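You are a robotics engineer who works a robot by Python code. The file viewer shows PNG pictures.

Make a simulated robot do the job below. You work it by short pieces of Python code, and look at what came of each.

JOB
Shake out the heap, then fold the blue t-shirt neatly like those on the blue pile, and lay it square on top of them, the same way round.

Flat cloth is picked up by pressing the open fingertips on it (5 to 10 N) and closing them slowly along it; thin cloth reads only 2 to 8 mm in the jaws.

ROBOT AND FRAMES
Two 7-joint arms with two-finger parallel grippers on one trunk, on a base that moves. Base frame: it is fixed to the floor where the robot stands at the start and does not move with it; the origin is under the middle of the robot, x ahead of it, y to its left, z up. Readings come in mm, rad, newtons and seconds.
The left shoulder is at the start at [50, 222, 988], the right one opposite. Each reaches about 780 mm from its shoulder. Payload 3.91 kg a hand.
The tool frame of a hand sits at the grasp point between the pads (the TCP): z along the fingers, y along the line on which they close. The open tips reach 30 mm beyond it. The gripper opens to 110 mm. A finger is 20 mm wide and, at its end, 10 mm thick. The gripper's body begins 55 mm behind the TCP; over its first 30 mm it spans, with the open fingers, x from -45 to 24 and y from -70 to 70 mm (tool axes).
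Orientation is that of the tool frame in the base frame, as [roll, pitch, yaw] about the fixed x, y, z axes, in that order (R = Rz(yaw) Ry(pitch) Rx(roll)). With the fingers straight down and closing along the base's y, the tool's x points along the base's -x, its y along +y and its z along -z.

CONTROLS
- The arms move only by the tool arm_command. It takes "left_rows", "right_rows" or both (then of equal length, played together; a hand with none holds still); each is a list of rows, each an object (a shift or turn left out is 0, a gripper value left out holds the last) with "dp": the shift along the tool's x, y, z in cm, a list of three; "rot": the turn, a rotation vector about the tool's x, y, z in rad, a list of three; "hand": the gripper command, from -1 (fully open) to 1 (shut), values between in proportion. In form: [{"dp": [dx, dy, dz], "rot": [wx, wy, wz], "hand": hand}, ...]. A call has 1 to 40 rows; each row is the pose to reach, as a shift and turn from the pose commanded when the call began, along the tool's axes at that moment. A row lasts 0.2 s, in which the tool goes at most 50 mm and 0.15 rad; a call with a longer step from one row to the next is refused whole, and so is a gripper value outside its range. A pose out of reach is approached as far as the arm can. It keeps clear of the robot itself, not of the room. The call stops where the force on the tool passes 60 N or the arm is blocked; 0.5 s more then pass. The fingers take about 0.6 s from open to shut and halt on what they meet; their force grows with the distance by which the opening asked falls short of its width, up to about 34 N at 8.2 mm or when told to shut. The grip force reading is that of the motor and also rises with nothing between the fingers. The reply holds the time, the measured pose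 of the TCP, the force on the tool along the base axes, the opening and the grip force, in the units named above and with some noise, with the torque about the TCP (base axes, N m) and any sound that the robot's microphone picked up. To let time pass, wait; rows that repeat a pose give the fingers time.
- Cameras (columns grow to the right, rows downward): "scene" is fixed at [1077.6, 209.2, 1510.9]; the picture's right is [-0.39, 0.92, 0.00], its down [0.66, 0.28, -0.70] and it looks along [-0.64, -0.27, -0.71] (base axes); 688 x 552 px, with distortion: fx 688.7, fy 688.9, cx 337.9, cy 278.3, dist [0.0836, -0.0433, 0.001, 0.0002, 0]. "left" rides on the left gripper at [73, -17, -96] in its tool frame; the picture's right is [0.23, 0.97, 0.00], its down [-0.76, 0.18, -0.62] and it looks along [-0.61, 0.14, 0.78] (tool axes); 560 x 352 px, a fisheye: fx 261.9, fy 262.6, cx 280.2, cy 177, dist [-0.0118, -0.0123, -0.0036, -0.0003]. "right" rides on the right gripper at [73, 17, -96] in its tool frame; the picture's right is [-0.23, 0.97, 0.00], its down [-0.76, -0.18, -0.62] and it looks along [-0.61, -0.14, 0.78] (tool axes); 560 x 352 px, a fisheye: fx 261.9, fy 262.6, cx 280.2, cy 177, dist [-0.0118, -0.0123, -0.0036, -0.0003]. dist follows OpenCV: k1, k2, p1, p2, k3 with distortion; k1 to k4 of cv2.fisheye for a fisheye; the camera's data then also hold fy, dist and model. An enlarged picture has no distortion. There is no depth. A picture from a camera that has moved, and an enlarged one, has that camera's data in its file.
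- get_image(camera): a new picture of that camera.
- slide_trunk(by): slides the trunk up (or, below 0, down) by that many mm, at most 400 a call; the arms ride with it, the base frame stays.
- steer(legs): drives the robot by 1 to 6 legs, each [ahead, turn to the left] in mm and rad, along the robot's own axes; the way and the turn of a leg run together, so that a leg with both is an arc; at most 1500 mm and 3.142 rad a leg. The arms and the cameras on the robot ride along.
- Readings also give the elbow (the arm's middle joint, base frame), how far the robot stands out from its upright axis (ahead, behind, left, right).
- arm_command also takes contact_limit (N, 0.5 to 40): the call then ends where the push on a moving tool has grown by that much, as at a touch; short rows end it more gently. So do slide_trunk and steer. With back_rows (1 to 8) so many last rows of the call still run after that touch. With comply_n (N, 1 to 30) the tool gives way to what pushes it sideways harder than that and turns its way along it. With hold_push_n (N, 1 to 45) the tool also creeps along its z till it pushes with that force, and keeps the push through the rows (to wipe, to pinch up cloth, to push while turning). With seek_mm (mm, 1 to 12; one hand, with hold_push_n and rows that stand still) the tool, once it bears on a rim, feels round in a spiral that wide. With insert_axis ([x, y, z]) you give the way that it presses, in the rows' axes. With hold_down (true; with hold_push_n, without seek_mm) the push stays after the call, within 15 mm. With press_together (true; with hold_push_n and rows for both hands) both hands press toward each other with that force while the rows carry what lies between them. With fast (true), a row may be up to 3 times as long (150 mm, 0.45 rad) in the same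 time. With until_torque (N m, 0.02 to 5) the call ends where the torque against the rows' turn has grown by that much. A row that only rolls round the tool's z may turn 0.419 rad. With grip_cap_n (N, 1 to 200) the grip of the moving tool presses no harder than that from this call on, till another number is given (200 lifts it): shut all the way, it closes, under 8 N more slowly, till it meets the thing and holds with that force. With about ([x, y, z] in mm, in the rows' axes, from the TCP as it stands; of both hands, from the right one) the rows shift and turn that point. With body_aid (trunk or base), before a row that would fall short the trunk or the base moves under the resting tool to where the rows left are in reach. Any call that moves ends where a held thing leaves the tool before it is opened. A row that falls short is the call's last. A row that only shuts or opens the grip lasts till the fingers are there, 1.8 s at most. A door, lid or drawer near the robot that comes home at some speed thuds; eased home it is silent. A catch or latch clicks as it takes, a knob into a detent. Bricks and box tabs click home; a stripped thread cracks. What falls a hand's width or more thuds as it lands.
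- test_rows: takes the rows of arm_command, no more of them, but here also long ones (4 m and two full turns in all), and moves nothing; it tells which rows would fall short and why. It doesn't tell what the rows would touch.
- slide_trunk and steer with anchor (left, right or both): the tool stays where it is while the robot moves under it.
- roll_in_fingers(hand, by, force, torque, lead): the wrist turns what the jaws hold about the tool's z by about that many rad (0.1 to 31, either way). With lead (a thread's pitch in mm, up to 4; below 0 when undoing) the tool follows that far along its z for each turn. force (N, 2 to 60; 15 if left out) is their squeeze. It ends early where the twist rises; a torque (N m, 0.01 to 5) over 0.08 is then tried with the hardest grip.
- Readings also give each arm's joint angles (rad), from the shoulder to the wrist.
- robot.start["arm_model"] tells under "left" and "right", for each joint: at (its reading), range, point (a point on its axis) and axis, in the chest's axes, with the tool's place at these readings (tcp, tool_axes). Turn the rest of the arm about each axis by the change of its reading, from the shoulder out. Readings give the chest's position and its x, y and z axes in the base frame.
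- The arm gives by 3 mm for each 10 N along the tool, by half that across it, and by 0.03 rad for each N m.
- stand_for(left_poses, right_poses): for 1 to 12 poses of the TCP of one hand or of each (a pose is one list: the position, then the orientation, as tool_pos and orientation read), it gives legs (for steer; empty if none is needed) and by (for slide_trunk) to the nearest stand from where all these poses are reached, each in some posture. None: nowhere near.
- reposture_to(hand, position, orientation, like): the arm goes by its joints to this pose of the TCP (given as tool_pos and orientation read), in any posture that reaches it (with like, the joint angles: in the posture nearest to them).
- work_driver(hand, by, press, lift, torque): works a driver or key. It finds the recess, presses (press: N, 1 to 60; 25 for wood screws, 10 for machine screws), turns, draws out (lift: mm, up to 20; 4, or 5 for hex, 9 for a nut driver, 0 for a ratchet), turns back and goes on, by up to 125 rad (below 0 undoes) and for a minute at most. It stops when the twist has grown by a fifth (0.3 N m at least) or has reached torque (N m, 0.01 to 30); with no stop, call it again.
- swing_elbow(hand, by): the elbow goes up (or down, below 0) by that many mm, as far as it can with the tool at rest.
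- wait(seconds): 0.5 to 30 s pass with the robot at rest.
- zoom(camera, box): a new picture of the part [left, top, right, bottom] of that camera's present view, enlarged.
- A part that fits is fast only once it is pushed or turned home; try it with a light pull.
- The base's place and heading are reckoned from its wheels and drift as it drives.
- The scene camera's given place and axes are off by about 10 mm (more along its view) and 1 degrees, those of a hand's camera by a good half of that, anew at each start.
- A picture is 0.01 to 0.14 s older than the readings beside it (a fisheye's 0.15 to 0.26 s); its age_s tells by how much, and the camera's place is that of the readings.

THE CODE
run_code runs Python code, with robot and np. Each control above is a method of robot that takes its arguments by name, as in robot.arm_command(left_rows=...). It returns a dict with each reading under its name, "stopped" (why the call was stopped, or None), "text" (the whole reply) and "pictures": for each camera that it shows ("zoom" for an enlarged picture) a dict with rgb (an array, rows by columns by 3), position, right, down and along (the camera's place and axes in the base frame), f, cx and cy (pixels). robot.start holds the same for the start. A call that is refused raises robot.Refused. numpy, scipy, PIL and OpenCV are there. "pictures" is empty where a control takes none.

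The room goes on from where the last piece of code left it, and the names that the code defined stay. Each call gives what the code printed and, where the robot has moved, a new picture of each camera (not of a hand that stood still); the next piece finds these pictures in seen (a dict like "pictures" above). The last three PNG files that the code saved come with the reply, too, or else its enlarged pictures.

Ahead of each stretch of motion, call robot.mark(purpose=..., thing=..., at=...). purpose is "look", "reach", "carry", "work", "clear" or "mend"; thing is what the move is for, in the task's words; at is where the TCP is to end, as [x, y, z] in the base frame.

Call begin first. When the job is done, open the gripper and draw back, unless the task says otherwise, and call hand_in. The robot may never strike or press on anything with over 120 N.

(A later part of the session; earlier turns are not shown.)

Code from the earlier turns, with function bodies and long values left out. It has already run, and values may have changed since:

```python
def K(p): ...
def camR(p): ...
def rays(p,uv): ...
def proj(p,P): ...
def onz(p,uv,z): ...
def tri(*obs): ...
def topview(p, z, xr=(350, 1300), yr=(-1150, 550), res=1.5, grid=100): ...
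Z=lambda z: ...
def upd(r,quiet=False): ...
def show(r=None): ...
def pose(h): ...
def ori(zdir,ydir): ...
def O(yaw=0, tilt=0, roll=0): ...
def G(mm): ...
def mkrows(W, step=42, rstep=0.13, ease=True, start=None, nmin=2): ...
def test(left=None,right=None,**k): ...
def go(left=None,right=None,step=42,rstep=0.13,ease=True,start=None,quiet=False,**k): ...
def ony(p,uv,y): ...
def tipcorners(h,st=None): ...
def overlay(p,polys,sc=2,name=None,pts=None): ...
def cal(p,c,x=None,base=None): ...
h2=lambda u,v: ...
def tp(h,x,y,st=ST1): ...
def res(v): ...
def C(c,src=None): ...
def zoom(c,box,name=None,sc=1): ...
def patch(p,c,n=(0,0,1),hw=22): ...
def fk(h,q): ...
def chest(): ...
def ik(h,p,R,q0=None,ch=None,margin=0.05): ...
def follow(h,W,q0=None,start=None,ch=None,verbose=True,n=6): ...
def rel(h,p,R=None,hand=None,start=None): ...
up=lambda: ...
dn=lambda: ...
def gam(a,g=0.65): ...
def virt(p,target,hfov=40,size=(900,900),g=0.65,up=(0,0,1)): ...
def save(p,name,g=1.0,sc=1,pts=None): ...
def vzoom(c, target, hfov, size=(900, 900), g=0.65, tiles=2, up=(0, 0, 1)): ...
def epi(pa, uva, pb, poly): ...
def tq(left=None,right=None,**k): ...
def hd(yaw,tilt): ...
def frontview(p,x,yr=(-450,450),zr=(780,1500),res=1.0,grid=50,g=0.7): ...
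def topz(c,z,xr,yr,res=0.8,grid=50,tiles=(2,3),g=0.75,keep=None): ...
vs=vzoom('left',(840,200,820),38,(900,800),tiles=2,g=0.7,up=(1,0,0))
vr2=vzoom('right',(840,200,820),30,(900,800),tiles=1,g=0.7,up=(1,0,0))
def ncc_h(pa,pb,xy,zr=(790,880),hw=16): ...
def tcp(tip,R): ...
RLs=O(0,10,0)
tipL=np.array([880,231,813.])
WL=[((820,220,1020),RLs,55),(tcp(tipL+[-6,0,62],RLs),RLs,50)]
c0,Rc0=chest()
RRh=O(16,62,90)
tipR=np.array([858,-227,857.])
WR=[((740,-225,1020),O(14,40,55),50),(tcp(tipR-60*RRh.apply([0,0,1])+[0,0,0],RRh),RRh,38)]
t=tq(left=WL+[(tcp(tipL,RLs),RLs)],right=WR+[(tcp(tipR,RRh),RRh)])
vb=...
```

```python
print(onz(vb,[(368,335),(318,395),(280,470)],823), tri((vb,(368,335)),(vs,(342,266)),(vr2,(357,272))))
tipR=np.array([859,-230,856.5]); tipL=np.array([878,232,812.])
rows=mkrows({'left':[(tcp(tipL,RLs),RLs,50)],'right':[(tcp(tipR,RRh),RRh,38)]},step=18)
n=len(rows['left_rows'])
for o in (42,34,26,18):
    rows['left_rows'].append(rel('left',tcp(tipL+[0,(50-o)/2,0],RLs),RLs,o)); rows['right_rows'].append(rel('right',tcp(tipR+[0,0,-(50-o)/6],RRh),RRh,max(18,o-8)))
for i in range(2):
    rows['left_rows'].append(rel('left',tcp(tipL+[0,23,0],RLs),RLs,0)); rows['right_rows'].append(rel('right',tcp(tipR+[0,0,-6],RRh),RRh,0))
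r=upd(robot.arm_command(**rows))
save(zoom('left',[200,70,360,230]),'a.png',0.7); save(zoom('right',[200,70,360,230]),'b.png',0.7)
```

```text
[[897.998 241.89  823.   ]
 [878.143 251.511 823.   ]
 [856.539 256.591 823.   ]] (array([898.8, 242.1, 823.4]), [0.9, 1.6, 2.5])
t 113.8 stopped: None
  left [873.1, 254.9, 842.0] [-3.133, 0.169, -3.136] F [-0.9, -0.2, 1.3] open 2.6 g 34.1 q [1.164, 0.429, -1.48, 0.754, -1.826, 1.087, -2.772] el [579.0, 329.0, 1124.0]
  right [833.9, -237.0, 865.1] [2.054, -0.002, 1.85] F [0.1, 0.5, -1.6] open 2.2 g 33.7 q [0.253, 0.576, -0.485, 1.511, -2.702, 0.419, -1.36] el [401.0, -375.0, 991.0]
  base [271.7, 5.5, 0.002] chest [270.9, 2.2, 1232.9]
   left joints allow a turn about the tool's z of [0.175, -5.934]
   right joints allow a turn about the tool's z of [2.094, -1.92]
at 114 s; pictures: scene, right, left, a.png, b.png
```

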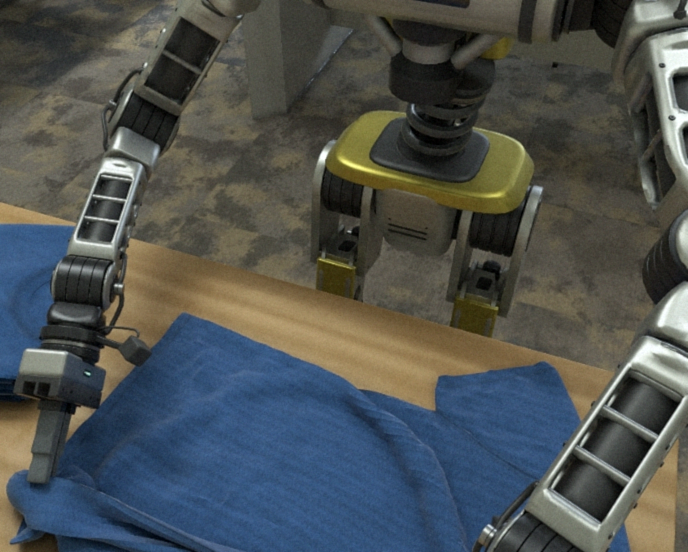

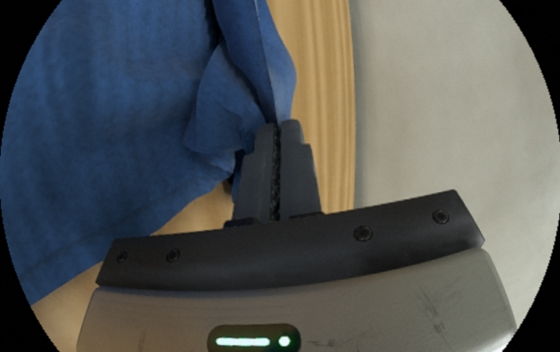

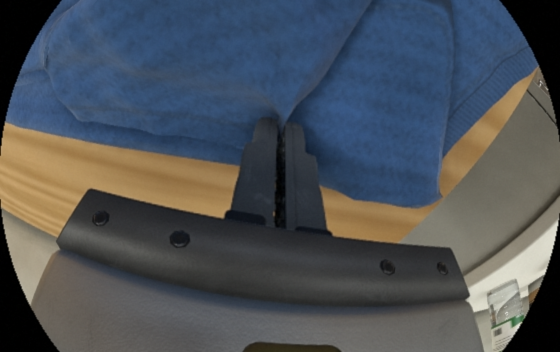

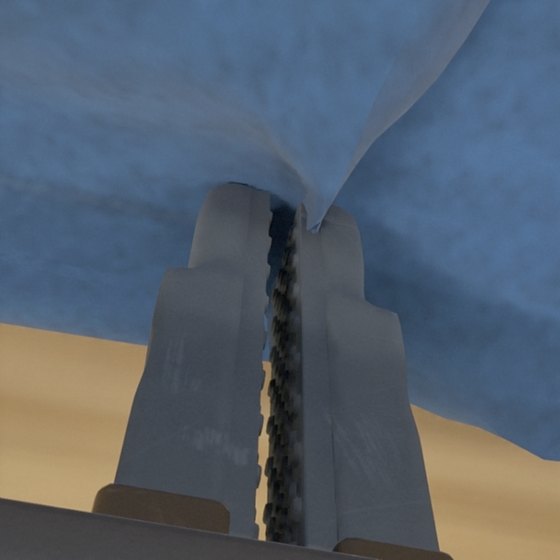

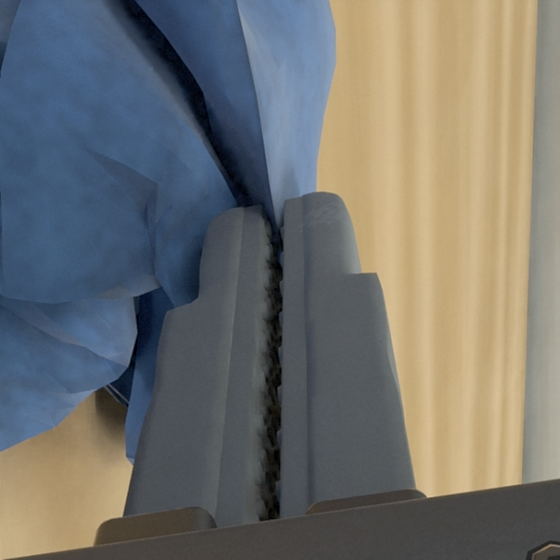

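```python
robot.mark(purpose='work',thing='blue t-shirt: fold the far side in',at=[960,220,1020])
WL=[(tcp([880,245,890],O(0,18)),O(0,18))]
WR=[(tcp([880,-228,915],O(16,50,90)),O(16,50,90))]
print(tq(left=WL,right=WR))
r=go(left=WL,right=WR,step=25)
```

```text
3 OK
t 115.6 stopped: None
  left [870.2, 245.1, 918.4] [3.138, 0.318, 3.14] F [-0.9, -0.5, 0.4] open 2.2 g 34.4 q [1.265, 0.623, -1.501, 1.187, -1.955, 1.117, -2.506] el [564.0, 381.0, 1158.0]
  right [857.9, -233.9, 934.3] [2.274, -0.002, 1.848] F [-0.3, -1.7, -1.8] open 2.2 g 34.0 q [0.503, 0.623, -0.541, 1.592, -2.539, 0.881, -1.349] el [455.0, -386.0, 1024.0]
  base [271.7, 5.5, 0.002] chest [270.9, 2.1, 1232.9]
   left joints allow a turn about the tool's z of [0.524, -5.934]
   right joints allow a turn about the tool's z of [5.061, -2.967]
at 116 s; pictures: scene, right, left
```

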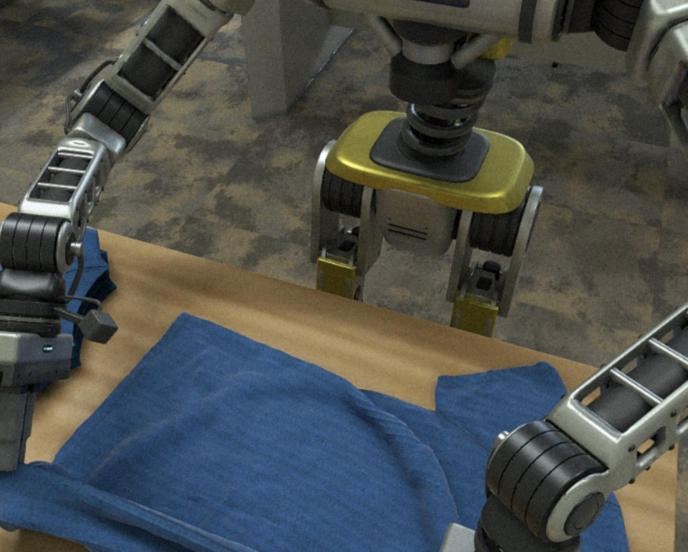

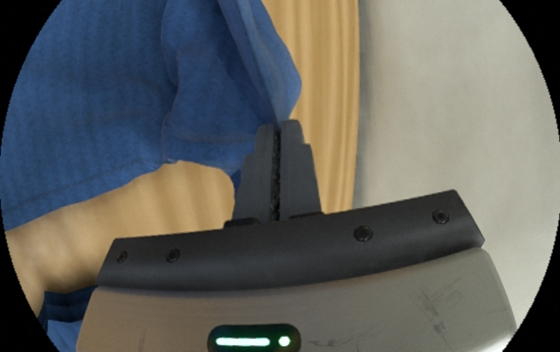

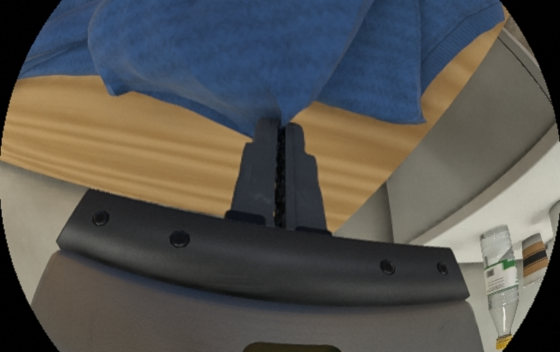

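```python
WL=[(tcp([925,225,965],O(0,28)),O(0,28)),(tcp([997,205,995],O(0,38)),O(0,38))]
WR=[(tcp([930,-228,945],O(12,42,90)),O(12,42,90)),(tcp([985,-226,928],O(8,40,90)),O(8,40,90))]
t=tq(left=WL,right=WR); print(t)
if 'OK' in t:
    r=go(left=WL,right=WR,step=28)
    va=vzoom('right',(950,-230,870),85,(800,800),tiles=2,g=0.7); save(va,'a.png')
    sc=cal(robot.get_image(camera='scene')['pictures']['scene'],'scene'); topview(sc,805,xr=(380,1000),yr=(-400,450),res=0.9,grid=50).save('b.png')
```

```text
5 OK
t 118.3 stopped: None
  left [978.5, 204.5, 1017.7] [-3.142, 0.663, 3.14] F [-1.7, -2.0, 2.8] open 2.2 g 33.7 q [1.401, 0.407, -1.456, 0.902, -2.089, 0.941, -2.522] el [599.0, 323.0, 1188.0]
  right [965.9, -229.3, 951.0] [2.44, 0.002, 1.714] F [-1.4, -2.0, 0.1] open 2.2 g 33.9 q [0.956, 0.335, -0.646, 0.925, -2.529, 0.976, -1.435] el [563.0, -307.0, 1082.0]
  base [271.7, 5.5, 0.002] chest [271.0, 2.1, 1232.9]
   left joints allow a turn about the tool's z of [0.524, -5.934]
   right joints allow a turn about the tool's z of [4.538, -1.745]
at 118 s; pictures: scene, right, left, a.png, b.png
```

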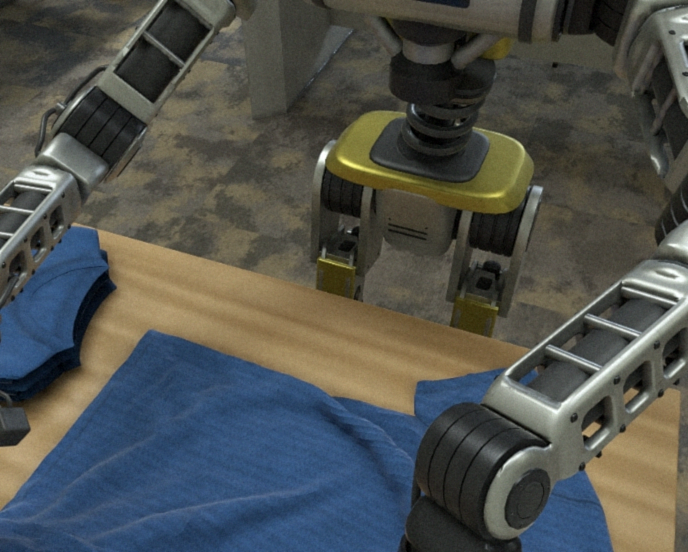

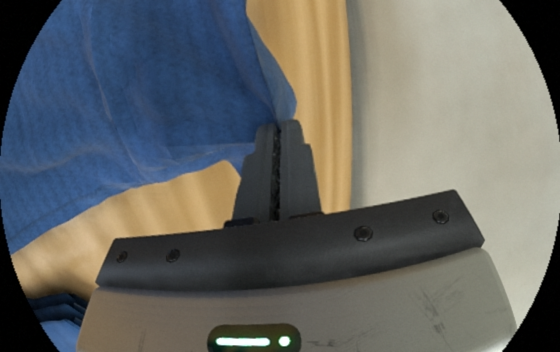

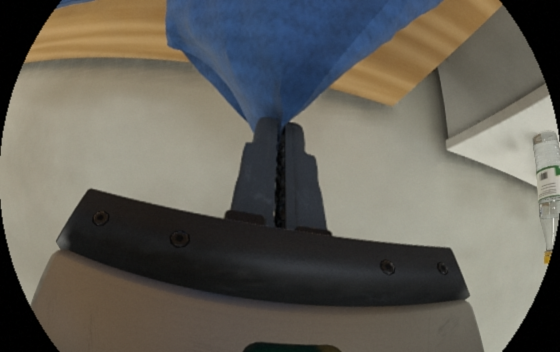

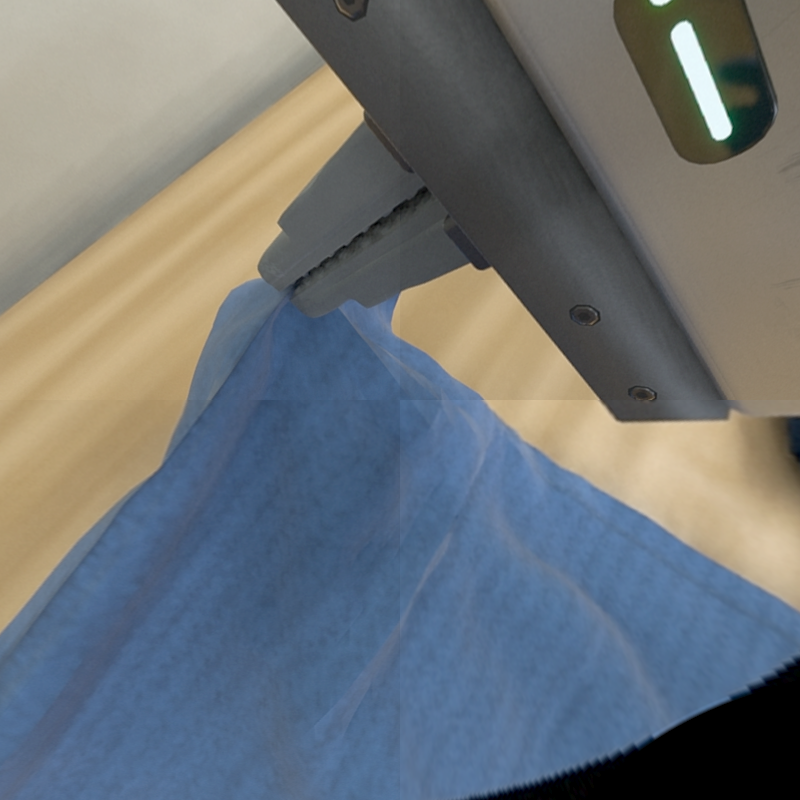

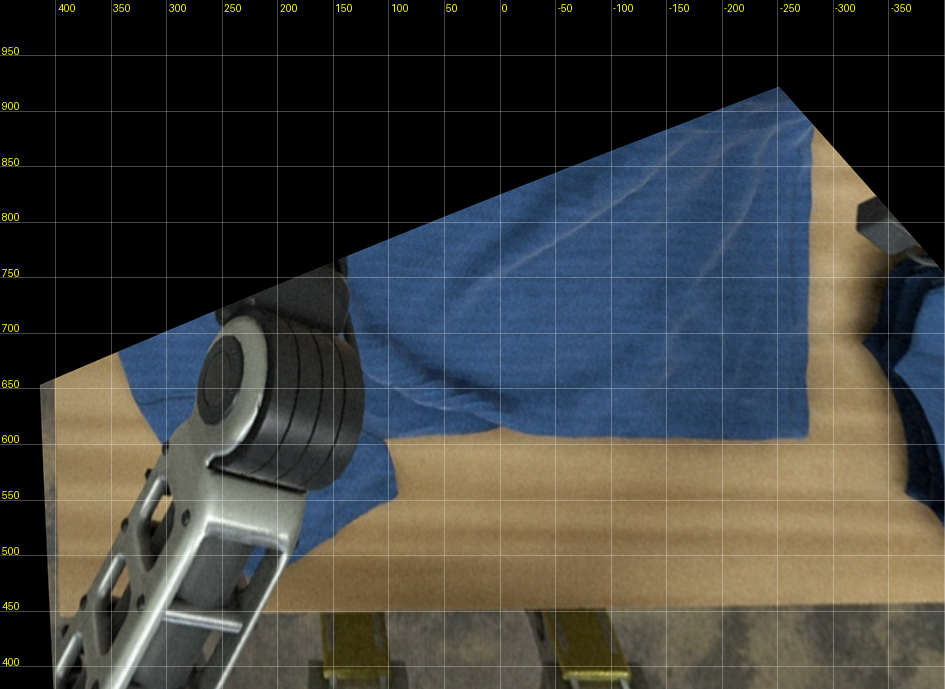

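```python
def T(tip,R,o=None): return (tcp(tip,R),R,o)
WL=[T([965,207,985],O(0,42)),T([900,210,935],O(0,48)),T([830,212,875],O(0,52)),T([772,213,826],O(-4,52))]
WR=[T([992,-226,895],O(8,42,90)),T([968,-226,878],O(10,48,90)),T([925,-226,858],O(12,54,90)),T([890,-226,828],O(14,56,90))]
t=tq(left=WL,right=WR); print(t)
if 'OK' in t:
    robot.mark(purpose='work',thing='blue t-shirt: fold the far side in',at=WL[-1][0].tolist())
    r=go(left=WL,right=WR,step=26)
    sc=cal(robot.get_image(camera='scene')['pictures']['scene'],'scene'); topview(sc,805,xr=(380,1000),yr=(-400,450),res=0.9,grid=50).save('b.png')
```

```text
8 left hand would fall short: row 5, 6, 7, 8 (row 5: joint 5 at its end (1 is at the shoulder); short by 11.0 mm and 0.017 rad; another posture of the arm reaches the last
at 118 s; pictures: scene
```

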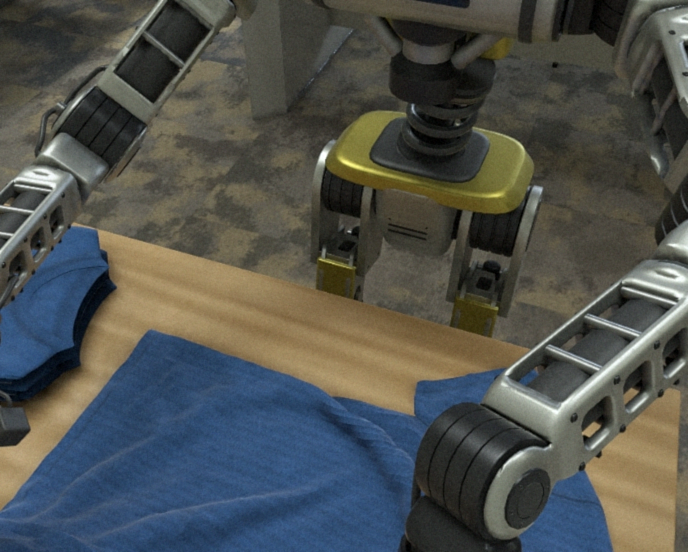

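```python
for yaw,tilt in((-8,42),(-12,40),(-12,34)):
    WL=[T([965,207,985],O(yaw/4,39)),T([900,210,935],O(yaw/2,tilt)),T([830,212,875],O(yaw,tilt)),T([772,213,824],O(yaw,tilt))]
    t=tq(left=WL,right=WR); print(yaw,tilt,t)
    if 'OK' in t: break
if 'OK' in t:
    robot.mark(purpose='work',thing='blue t-shirt: fold the far side in',at=WL[-1][0].tolist())
    r=go(left=WL,right=WR,step=26)
    sc=cal(robot.get_image(camera='scene')['pictures']['scene'],'scene'); topview(sc,805,xr=(380,1000),yr=(-400,450),res=0.9,grid=50).save('b.png')
```

```text
-8 42 8 OK
t 121.7 stopped: None
  left [753.5, 218.4, 847.1] [-3.131, 0.722, 3.002] F [-1.1, 0.1, 3.3] open 2.2 g 33.4 q [0.422, 0.817, -0.934, 1.81, -2.854, 0.894, -2.265] el [421.0, 430.0, 1042.0]
  right [866.0, -231.8, 844.8] [2.164, -0.003, 1.81] F [-0.2, -2.0, -1.4] open 2.2 g 33.7 q [0.412, 0.511, -0.581, 1.326, -2.698, 0.496, -1.328] el [442.0, -357.0, 998.0]
  base [271.7, 5.5, 0.002] chest [270.9, 2.0, 1233.8]
   left joints allow a turn about the tool's z of [0.0, 0.0]
   right joints allow a turn about the tool's z of [2.443, -2.094]
at 122 s; pictures: scene, right, left, b.png
```

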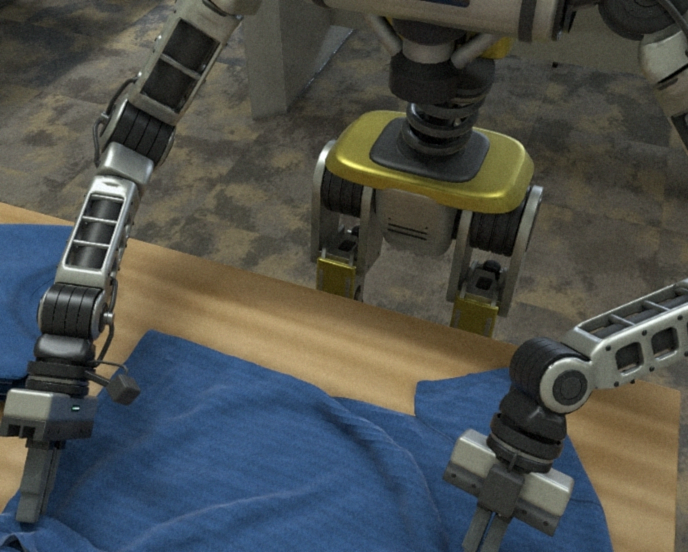

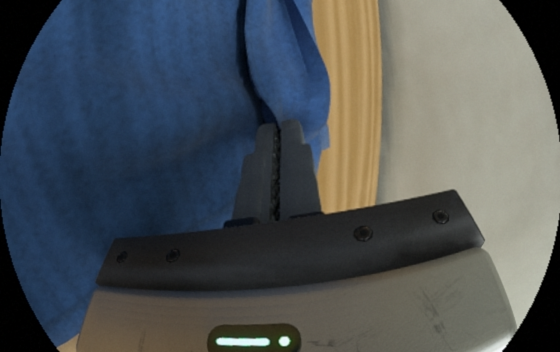

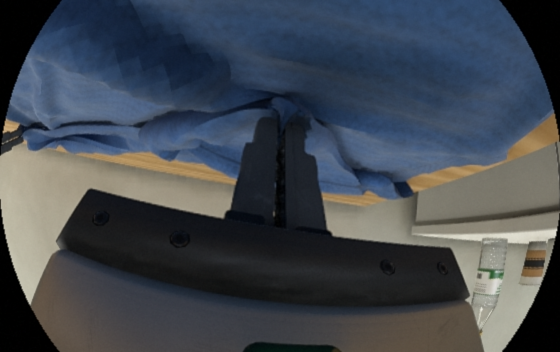

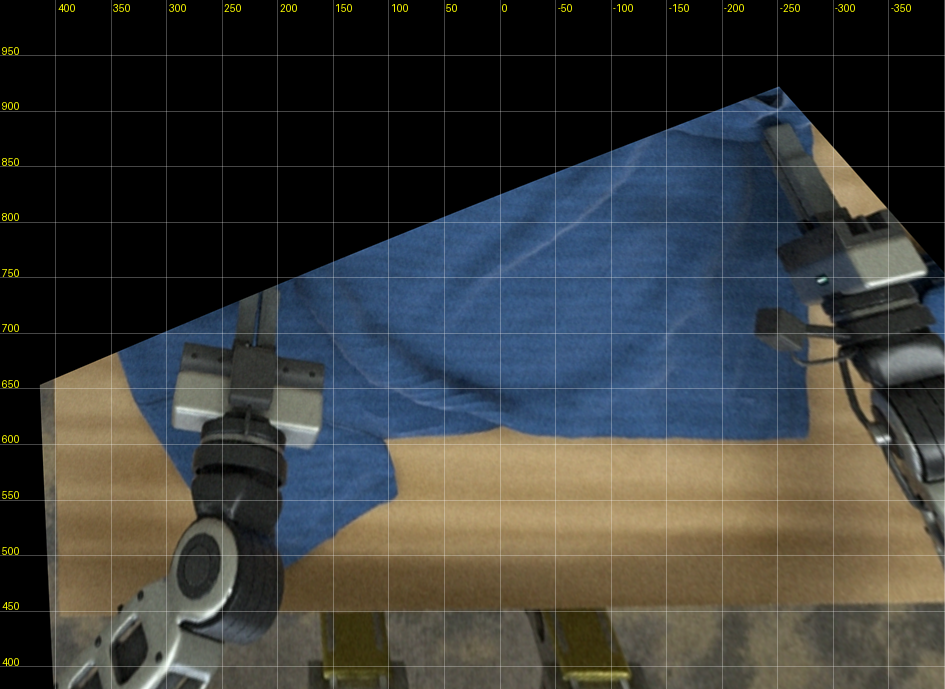

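```python
va=vzoom('right',(920,-200,820),70,(900,600),tiles=2,g=0.7); save(va,'a.png',pts=[(970,-280,810),(970,-200,810),(970,-100,810)])
vb=vzoom('left',(900,150,810),110,(1100,500),tiles=2,g=0.7); save(vb,'b.png',pts=[(970,350,815),(970,200,815),(970,0,815),(970,-200,815)])
```

```text
at 122 s; pictures: a.png, b.png
```

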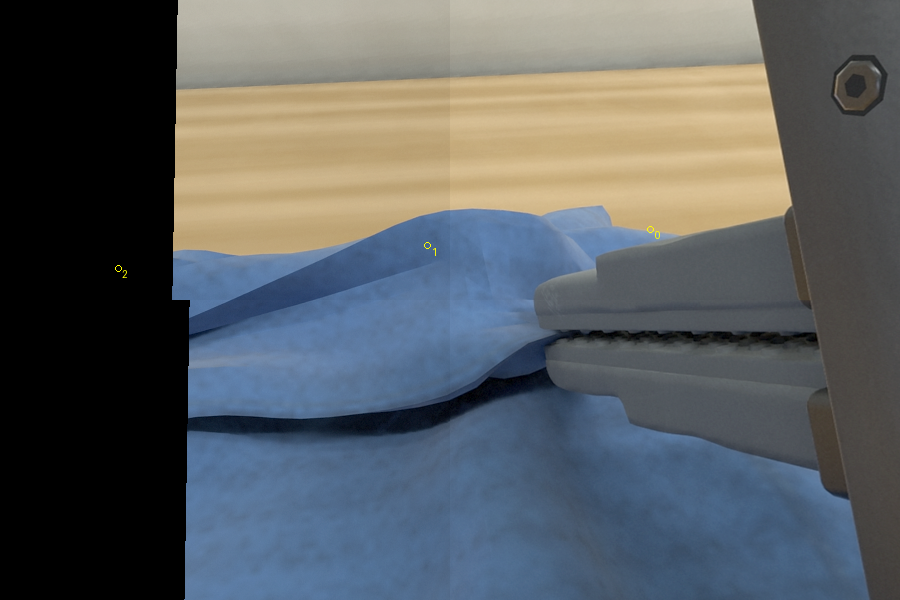

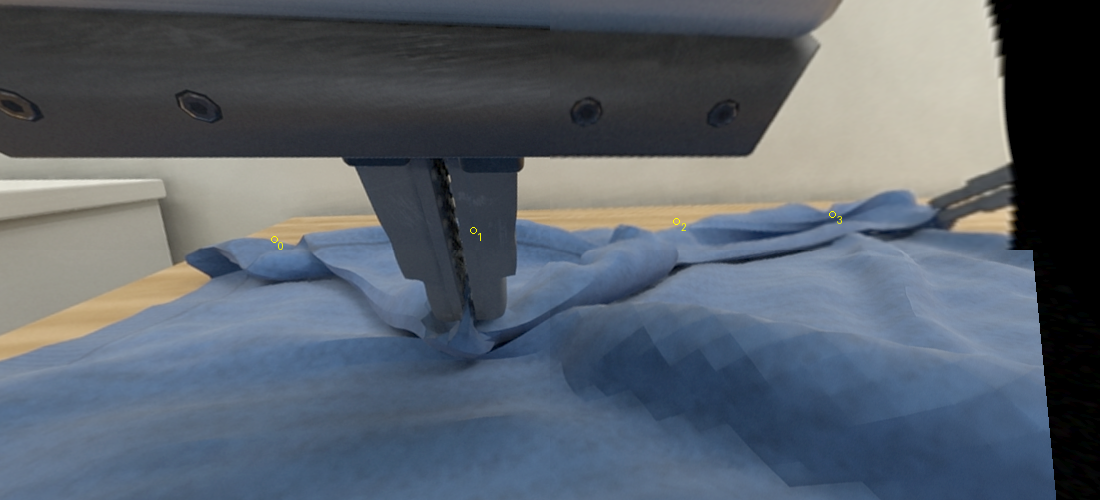

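```python
robot.mark(purpose='work',thing='blue t-shirt: fold the far side in',at=[740,218,847])
go(left=[T([759,213,826],O(-12,38))],right=[T([875,-228,830],O(14,55,90))],step=10,quiet=True)
pl,Rl=pose('left')
WL=[(pl+[-25,3,45],O(-10,30),28),((660,170,1050),O(0,15),50),((640,130,1150),O(0,5),60)]
t=tq(left=WL); print(t)
if 'OK' in t:
    robot.mark(purpose='clear',thing='far sleeve',at=[640,130,1150])
    rows=mkrows({'left':WL}); rows['left_rows']=[{'hand':G(28)}]+[dict(x,hand=min(x['hand'],G(28))) for x in rows['left_rows']]
    upd(robot.arm_command(**rows))
    topz('left',810,(440,1040),(-380,440),0.7).save('a.png')
```

```text
9 OK
t 125.5 stopped: None
  left [640.2, 131.2, 1151.1] [-3.14, 0.087, -3.138] F [-1.1, 0.2, 1.2] open 58.5 g 0.1 q [1.541, 0.665, -1.141, 2.065, -1.48, 1.927, -1.74] el [567.0, 393.0, 1233.0]
  right [850.9, -233.6, 847.2] [2.18, -0.002, 1.817] F [-0.6, -0.9, -1.8] open 2.2 g 34.1 q [0.37, 0.548, -0.569, 1.412, -2.702, 0.541, -1.309] el [430.0, -366.0, 996.0]
  base [271.7, 5.5, 0.002] chest [270.9, 2.1, 1231.6]
   left joints allow a turn about the tool's z of [1.222, -4.712]
at 126 s; pictures: scene, right, left, a.png
```

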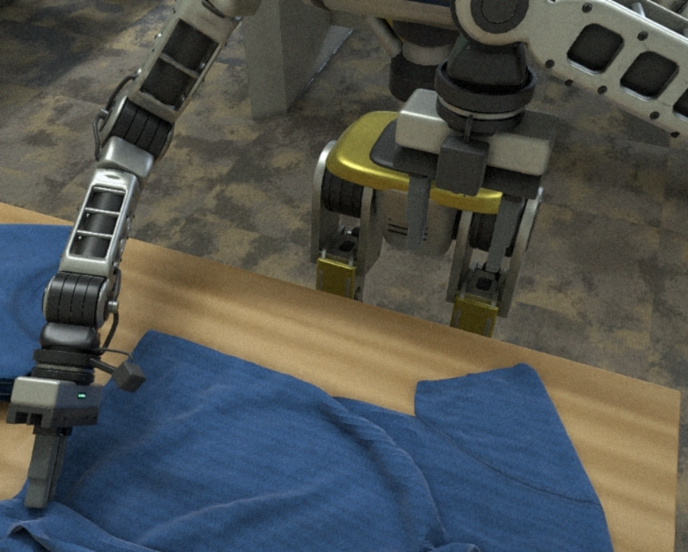

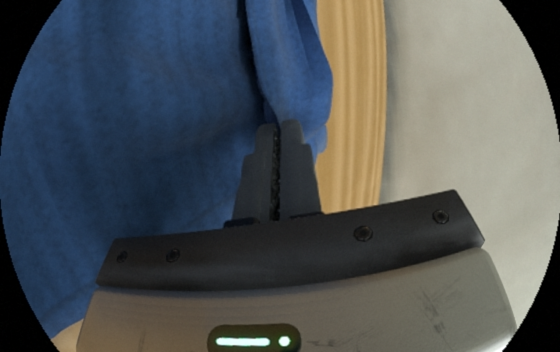

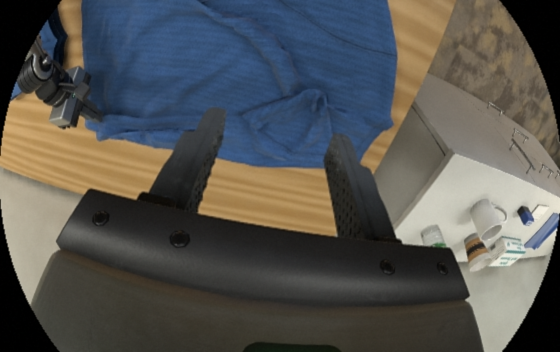

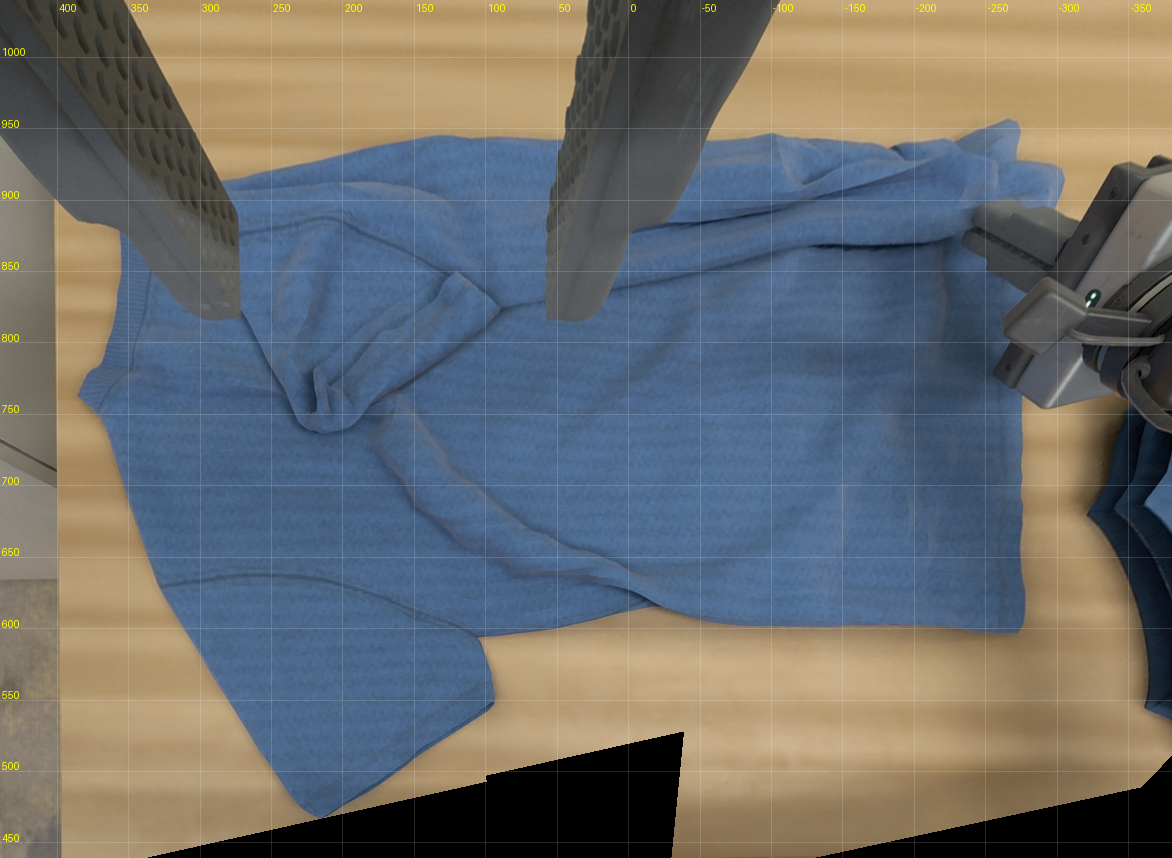

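```python
vs=vzoom('left',(810,200,820),42,(1000,900),tiles=2,g=0.7,up=(1,0,0)); save(vs,'a.png')
q=zoom('scene',[390,480,510,552]); save(q,'b.png',0.65)
vh=vzoom('left',(900,-170,820),26,(1000,700),tiles=2,g=0.7,up=(1,0,0)); save(vh,'c.png')
```

```text
at 126 s; pictures: a.png, b.png, c.png
```

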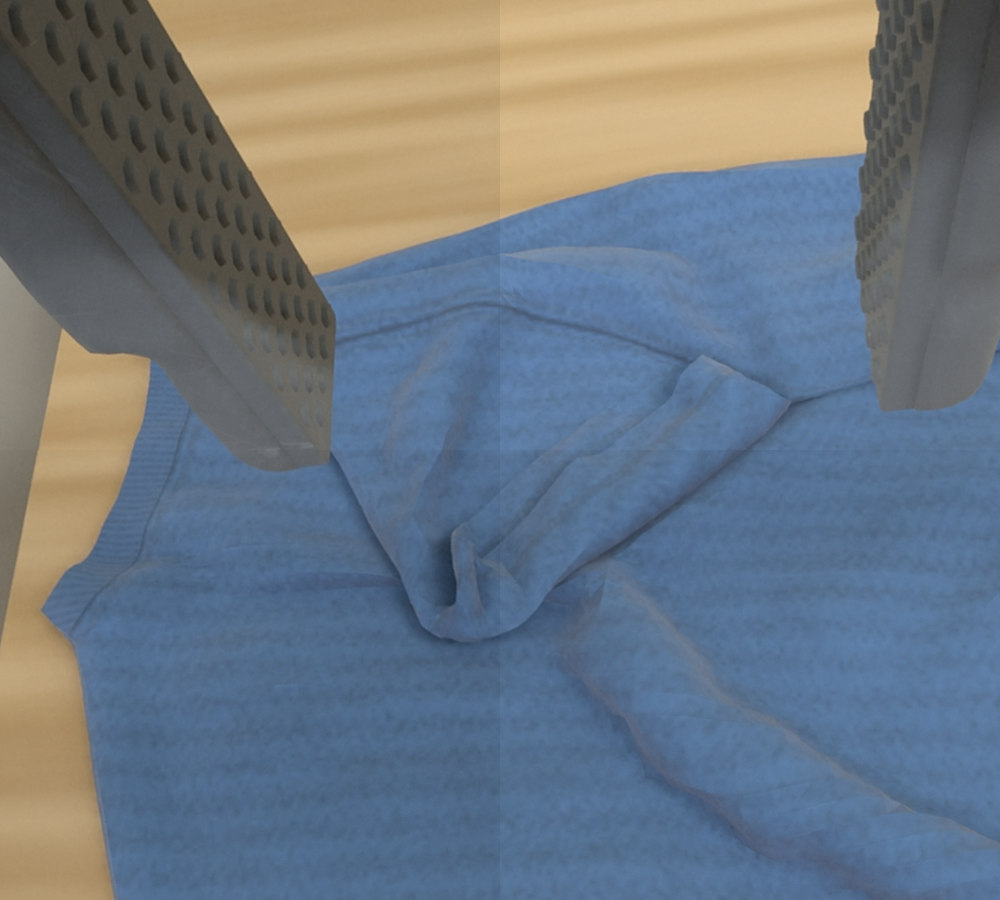

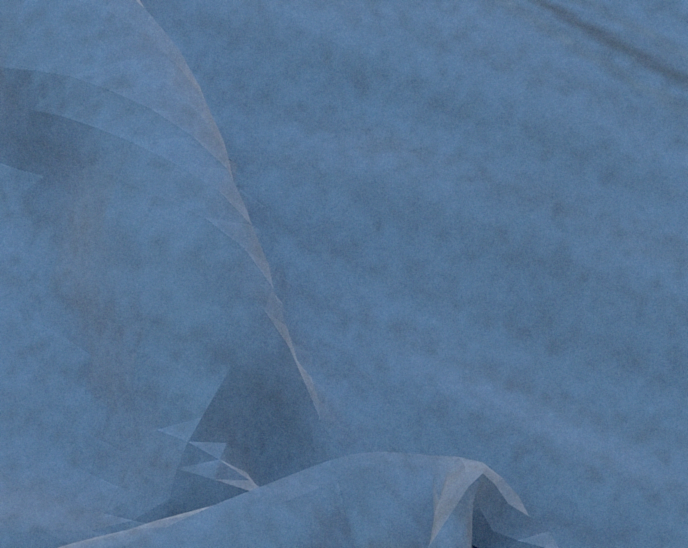

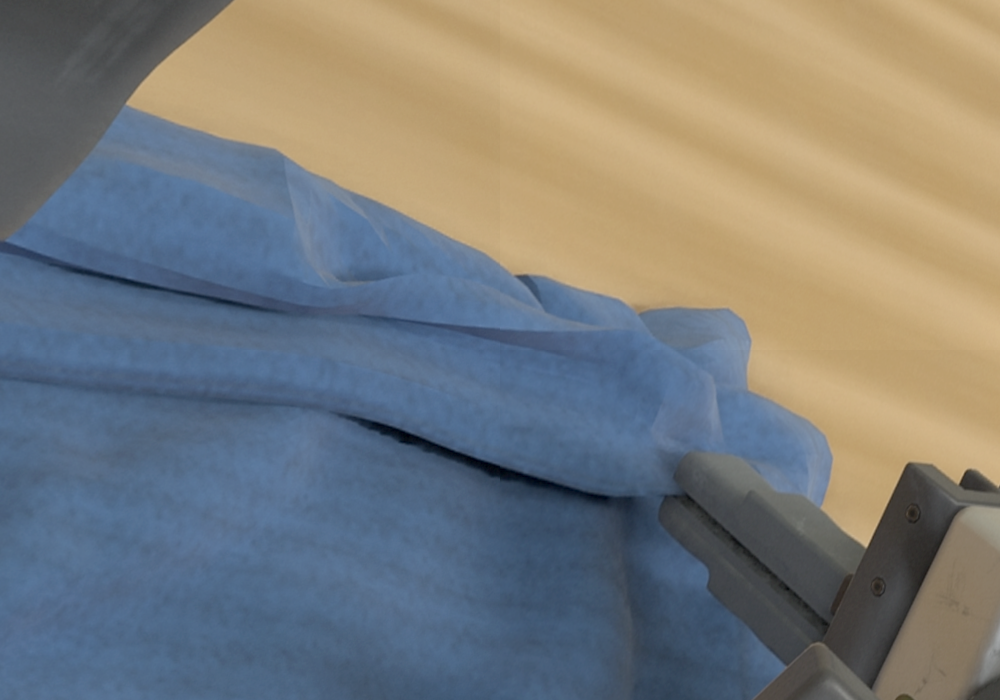

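```python
print(tri((vs,(462,612)),(q,(470,462))),tri((vs,(418,622)),(q,(527,513))), onz(vs,[(460,530),(462,610)],830))
RLs=O(0,5,0)
WL=[T([735,190,1000],RLs,40),T([762,210,885],RLs,32)]
robot.mark(purpose='mend',thing='far sleeve: take it again to set the fold',at=[762,210,850])
go(left=WL)
vb=vzoom('left',(765,210,828),50,(800,800),tiles=2,g=0.7); save(vb,'a.png')
```

```text
(array([742.3, 210.7, 825.8]), [1.9, 1.9]) (array([743.3, 225.4, 818.9]), [4.9, 4.9]) [[772.32  212.798 830.   ]
 [741.007 211.589 830.   ]]
t 128.1 stopped: None
  left [760.0, 209.3, 914.2] [-3.138, 0.087, 3.14] F [-2.8, -0.6, 0.8] open 33.3 g 0.0 q [1.225, 0.74, -1.501, 1.574, -1.892, 1.349, -2.283] el [542.0, 410.0, 1155.0]
  right [851.0, -233.6, 847.3] [2.18, -0.002, 1.817] F [2.2, -2.5, -1.7] open 2.2 g 33.8 q [0.37, 0.548, -0.569, 1.408, -2.702, 0.538, -1.311] el [430.0, -366.0, 997.0]
  base [271.7, 5.5, 0.002] chest [271.0, 2.1, 1232.5]
   left joints allow a turn about the tool's z of [0.698, -5.76]
at 128 s; pictures: scene, left, a.png
```

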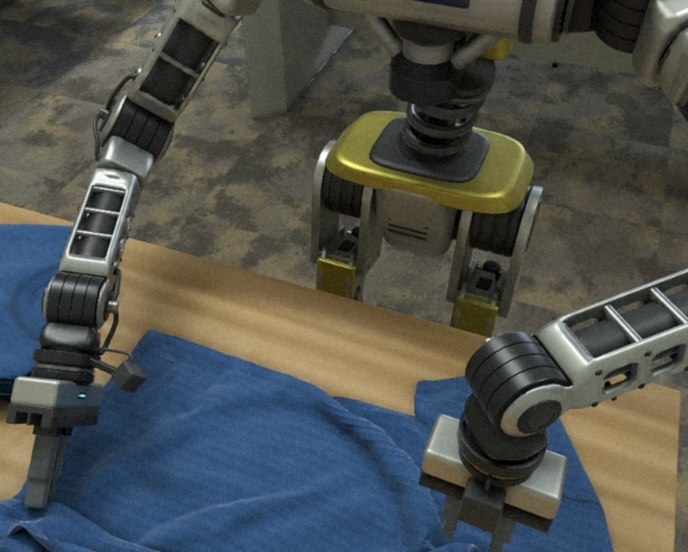

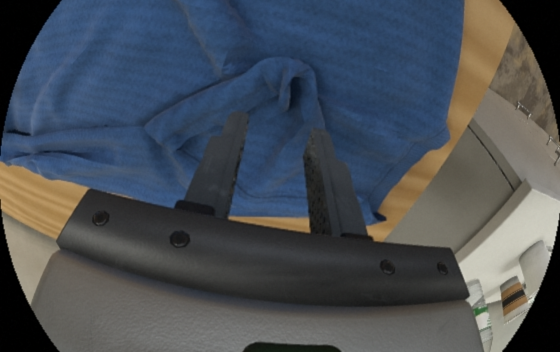

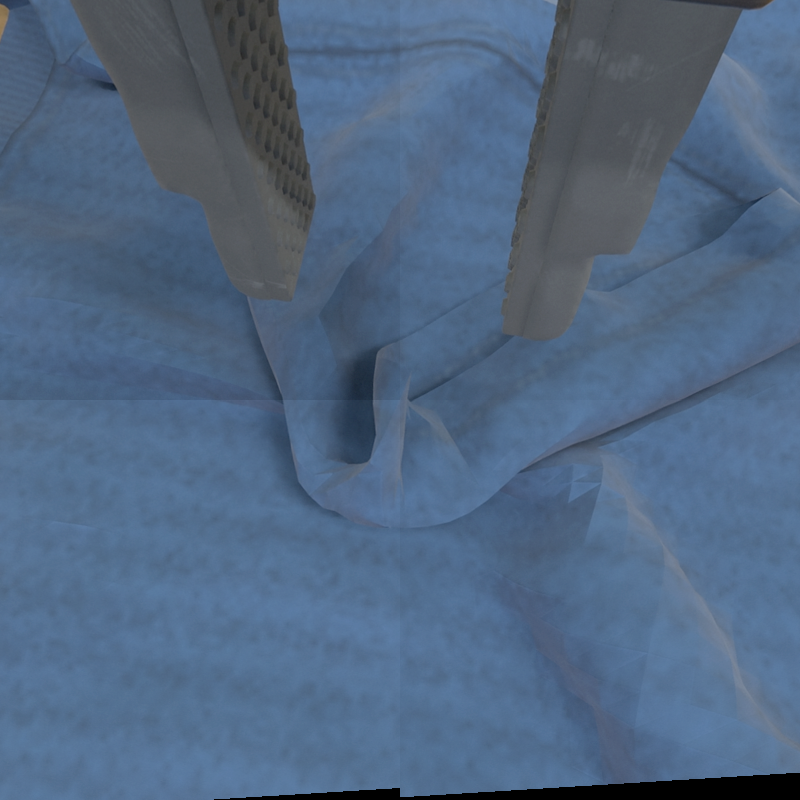

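```python
print(tri((vb,(378,350)),(vs,(458,528))),tri((vb,(370,462)),(vs,(455,603))))
def pinch_rows(h,tip,R,o0,side=0,step=18,steps=None):
    # come down to tip with opening o0, then close; side=+1/-1: the finger on that side of tool y stays put
    tip=np.array(tip,float); rows=mkrows({h:[(tcp(tip,R),R,o0)]},step=step)[h+'_rows']; ty=R.apply([0,1,0])*side
    for o in (steps or np.arange(o0-8,15,-8)): rows.append(rel(h,tcp(tip+ty*(o0-o)/2,R),R,o))
    rows+=[rel(h,tcp(tip+ty*(o0-4)/2,R),R,0)]*2
    return rows
r=upd(robot.arm_command(left_rows=pinch_rows('left',[762,203,814],RLs,36,+1)))
save(zoom('left',[200,70,360,230]),'a.png',0.7)
```

```text
(array([786.7, 219.4, 806.9]), [1.5, 1.5]) (array([749.3, 215.4, 821.9]), [1.9, 1.9])
t 130.3 stopped: None
  left [759.1, 219.1, 844.6] [3.136, 0.086, 3.138] F [-0.8, -0.5, 1.3] open 3.0 g 16.4 q [1.115, 0.696, -1.548, 1.443, -1.962, 1.208, -2.327] el [538.0, 400.0, 1127.0]
  right [851.0, -233.7, 847.3] [2.18, -0.002, 1.817] F [2.1, -2.6, -1.6] open 2.2 g 33.6 q [0.37, 0.548, -0.569, 1.408, -2.702, 0.538, -1.311] el [430.0, -366.0, 997.0]
  base [271.7, 5.5, 0.002] chest [271.0, 2.0, 1232.5]
   left joints allow a turn about the tool's z of [0.698, -5.934]
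at 130 s; pictures: scene, left, a.png
```

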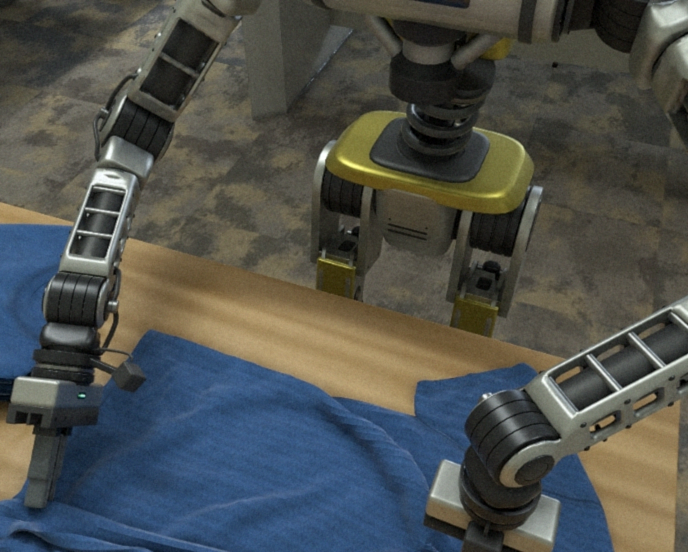

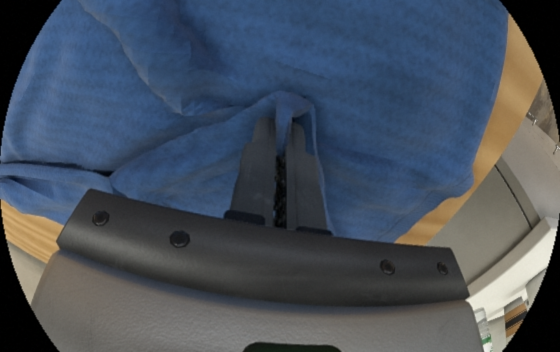

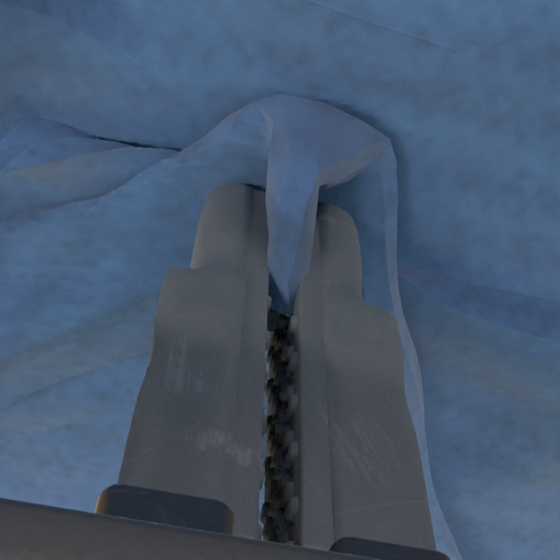

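```python
WL=[T([790,216,970],O(0,15)),T([862,213,1135],O(0,25))]
WR=[T([885,-228,905],O(12,42,90)),T([862,-228,1012],O(10,25,90))]
t=tq(left=WL,right=WR); print(t)
if 'OK' in t:
    robot.mark(purpose='mend',thing='blue t-shirt: open and refold the far side',at=WL[-1][0].tolist())
    go(left=WL,right=WR,step=34)
    va=vzoom('right',(860,-230,900),80,(800,800),tiles=2,g=0.7,up=(1,0,0)); save(va,'a.png')
    save(virt(zoom('left',[0,0,560,352]),(850,213,900),110,(900,800),0.7,up=(1,0,0)),'b.png')
```

```text
9 OK
t 133.0 stopped: None
  left [849.2, 214.0, 1162.1] [-3.142, 0.438, -3.14] F [-1.9, 0.1, 1.2] open 3.0 g 15.8 q [1.62, 0.691, -1.312, 1.485, -1.868, 1.552, -2.379] el [563.0, 398.0, 1251.0]
  right [849.7, -229.4, 1039.7] [2.707, 0.007, 1.747] F [-0.2, -0.7, 0.2] open 2.2 g 33.6 q [0.927, 0.539, -0.6, 1.524, -2.379, 1.644, -1.248] el [539.0, -364.0, 1090.0]
  base [271.7, 5.5, 0.002] chest [271.0, 2.0, 1233.7]
   left joints allow a turn about the tool's z of [0.524, -5.585]
   right joints allow a turn about the tool's z of [4.538, -1.92]
at 134 s; pictures: scene, right, left, a.png, b.png
```

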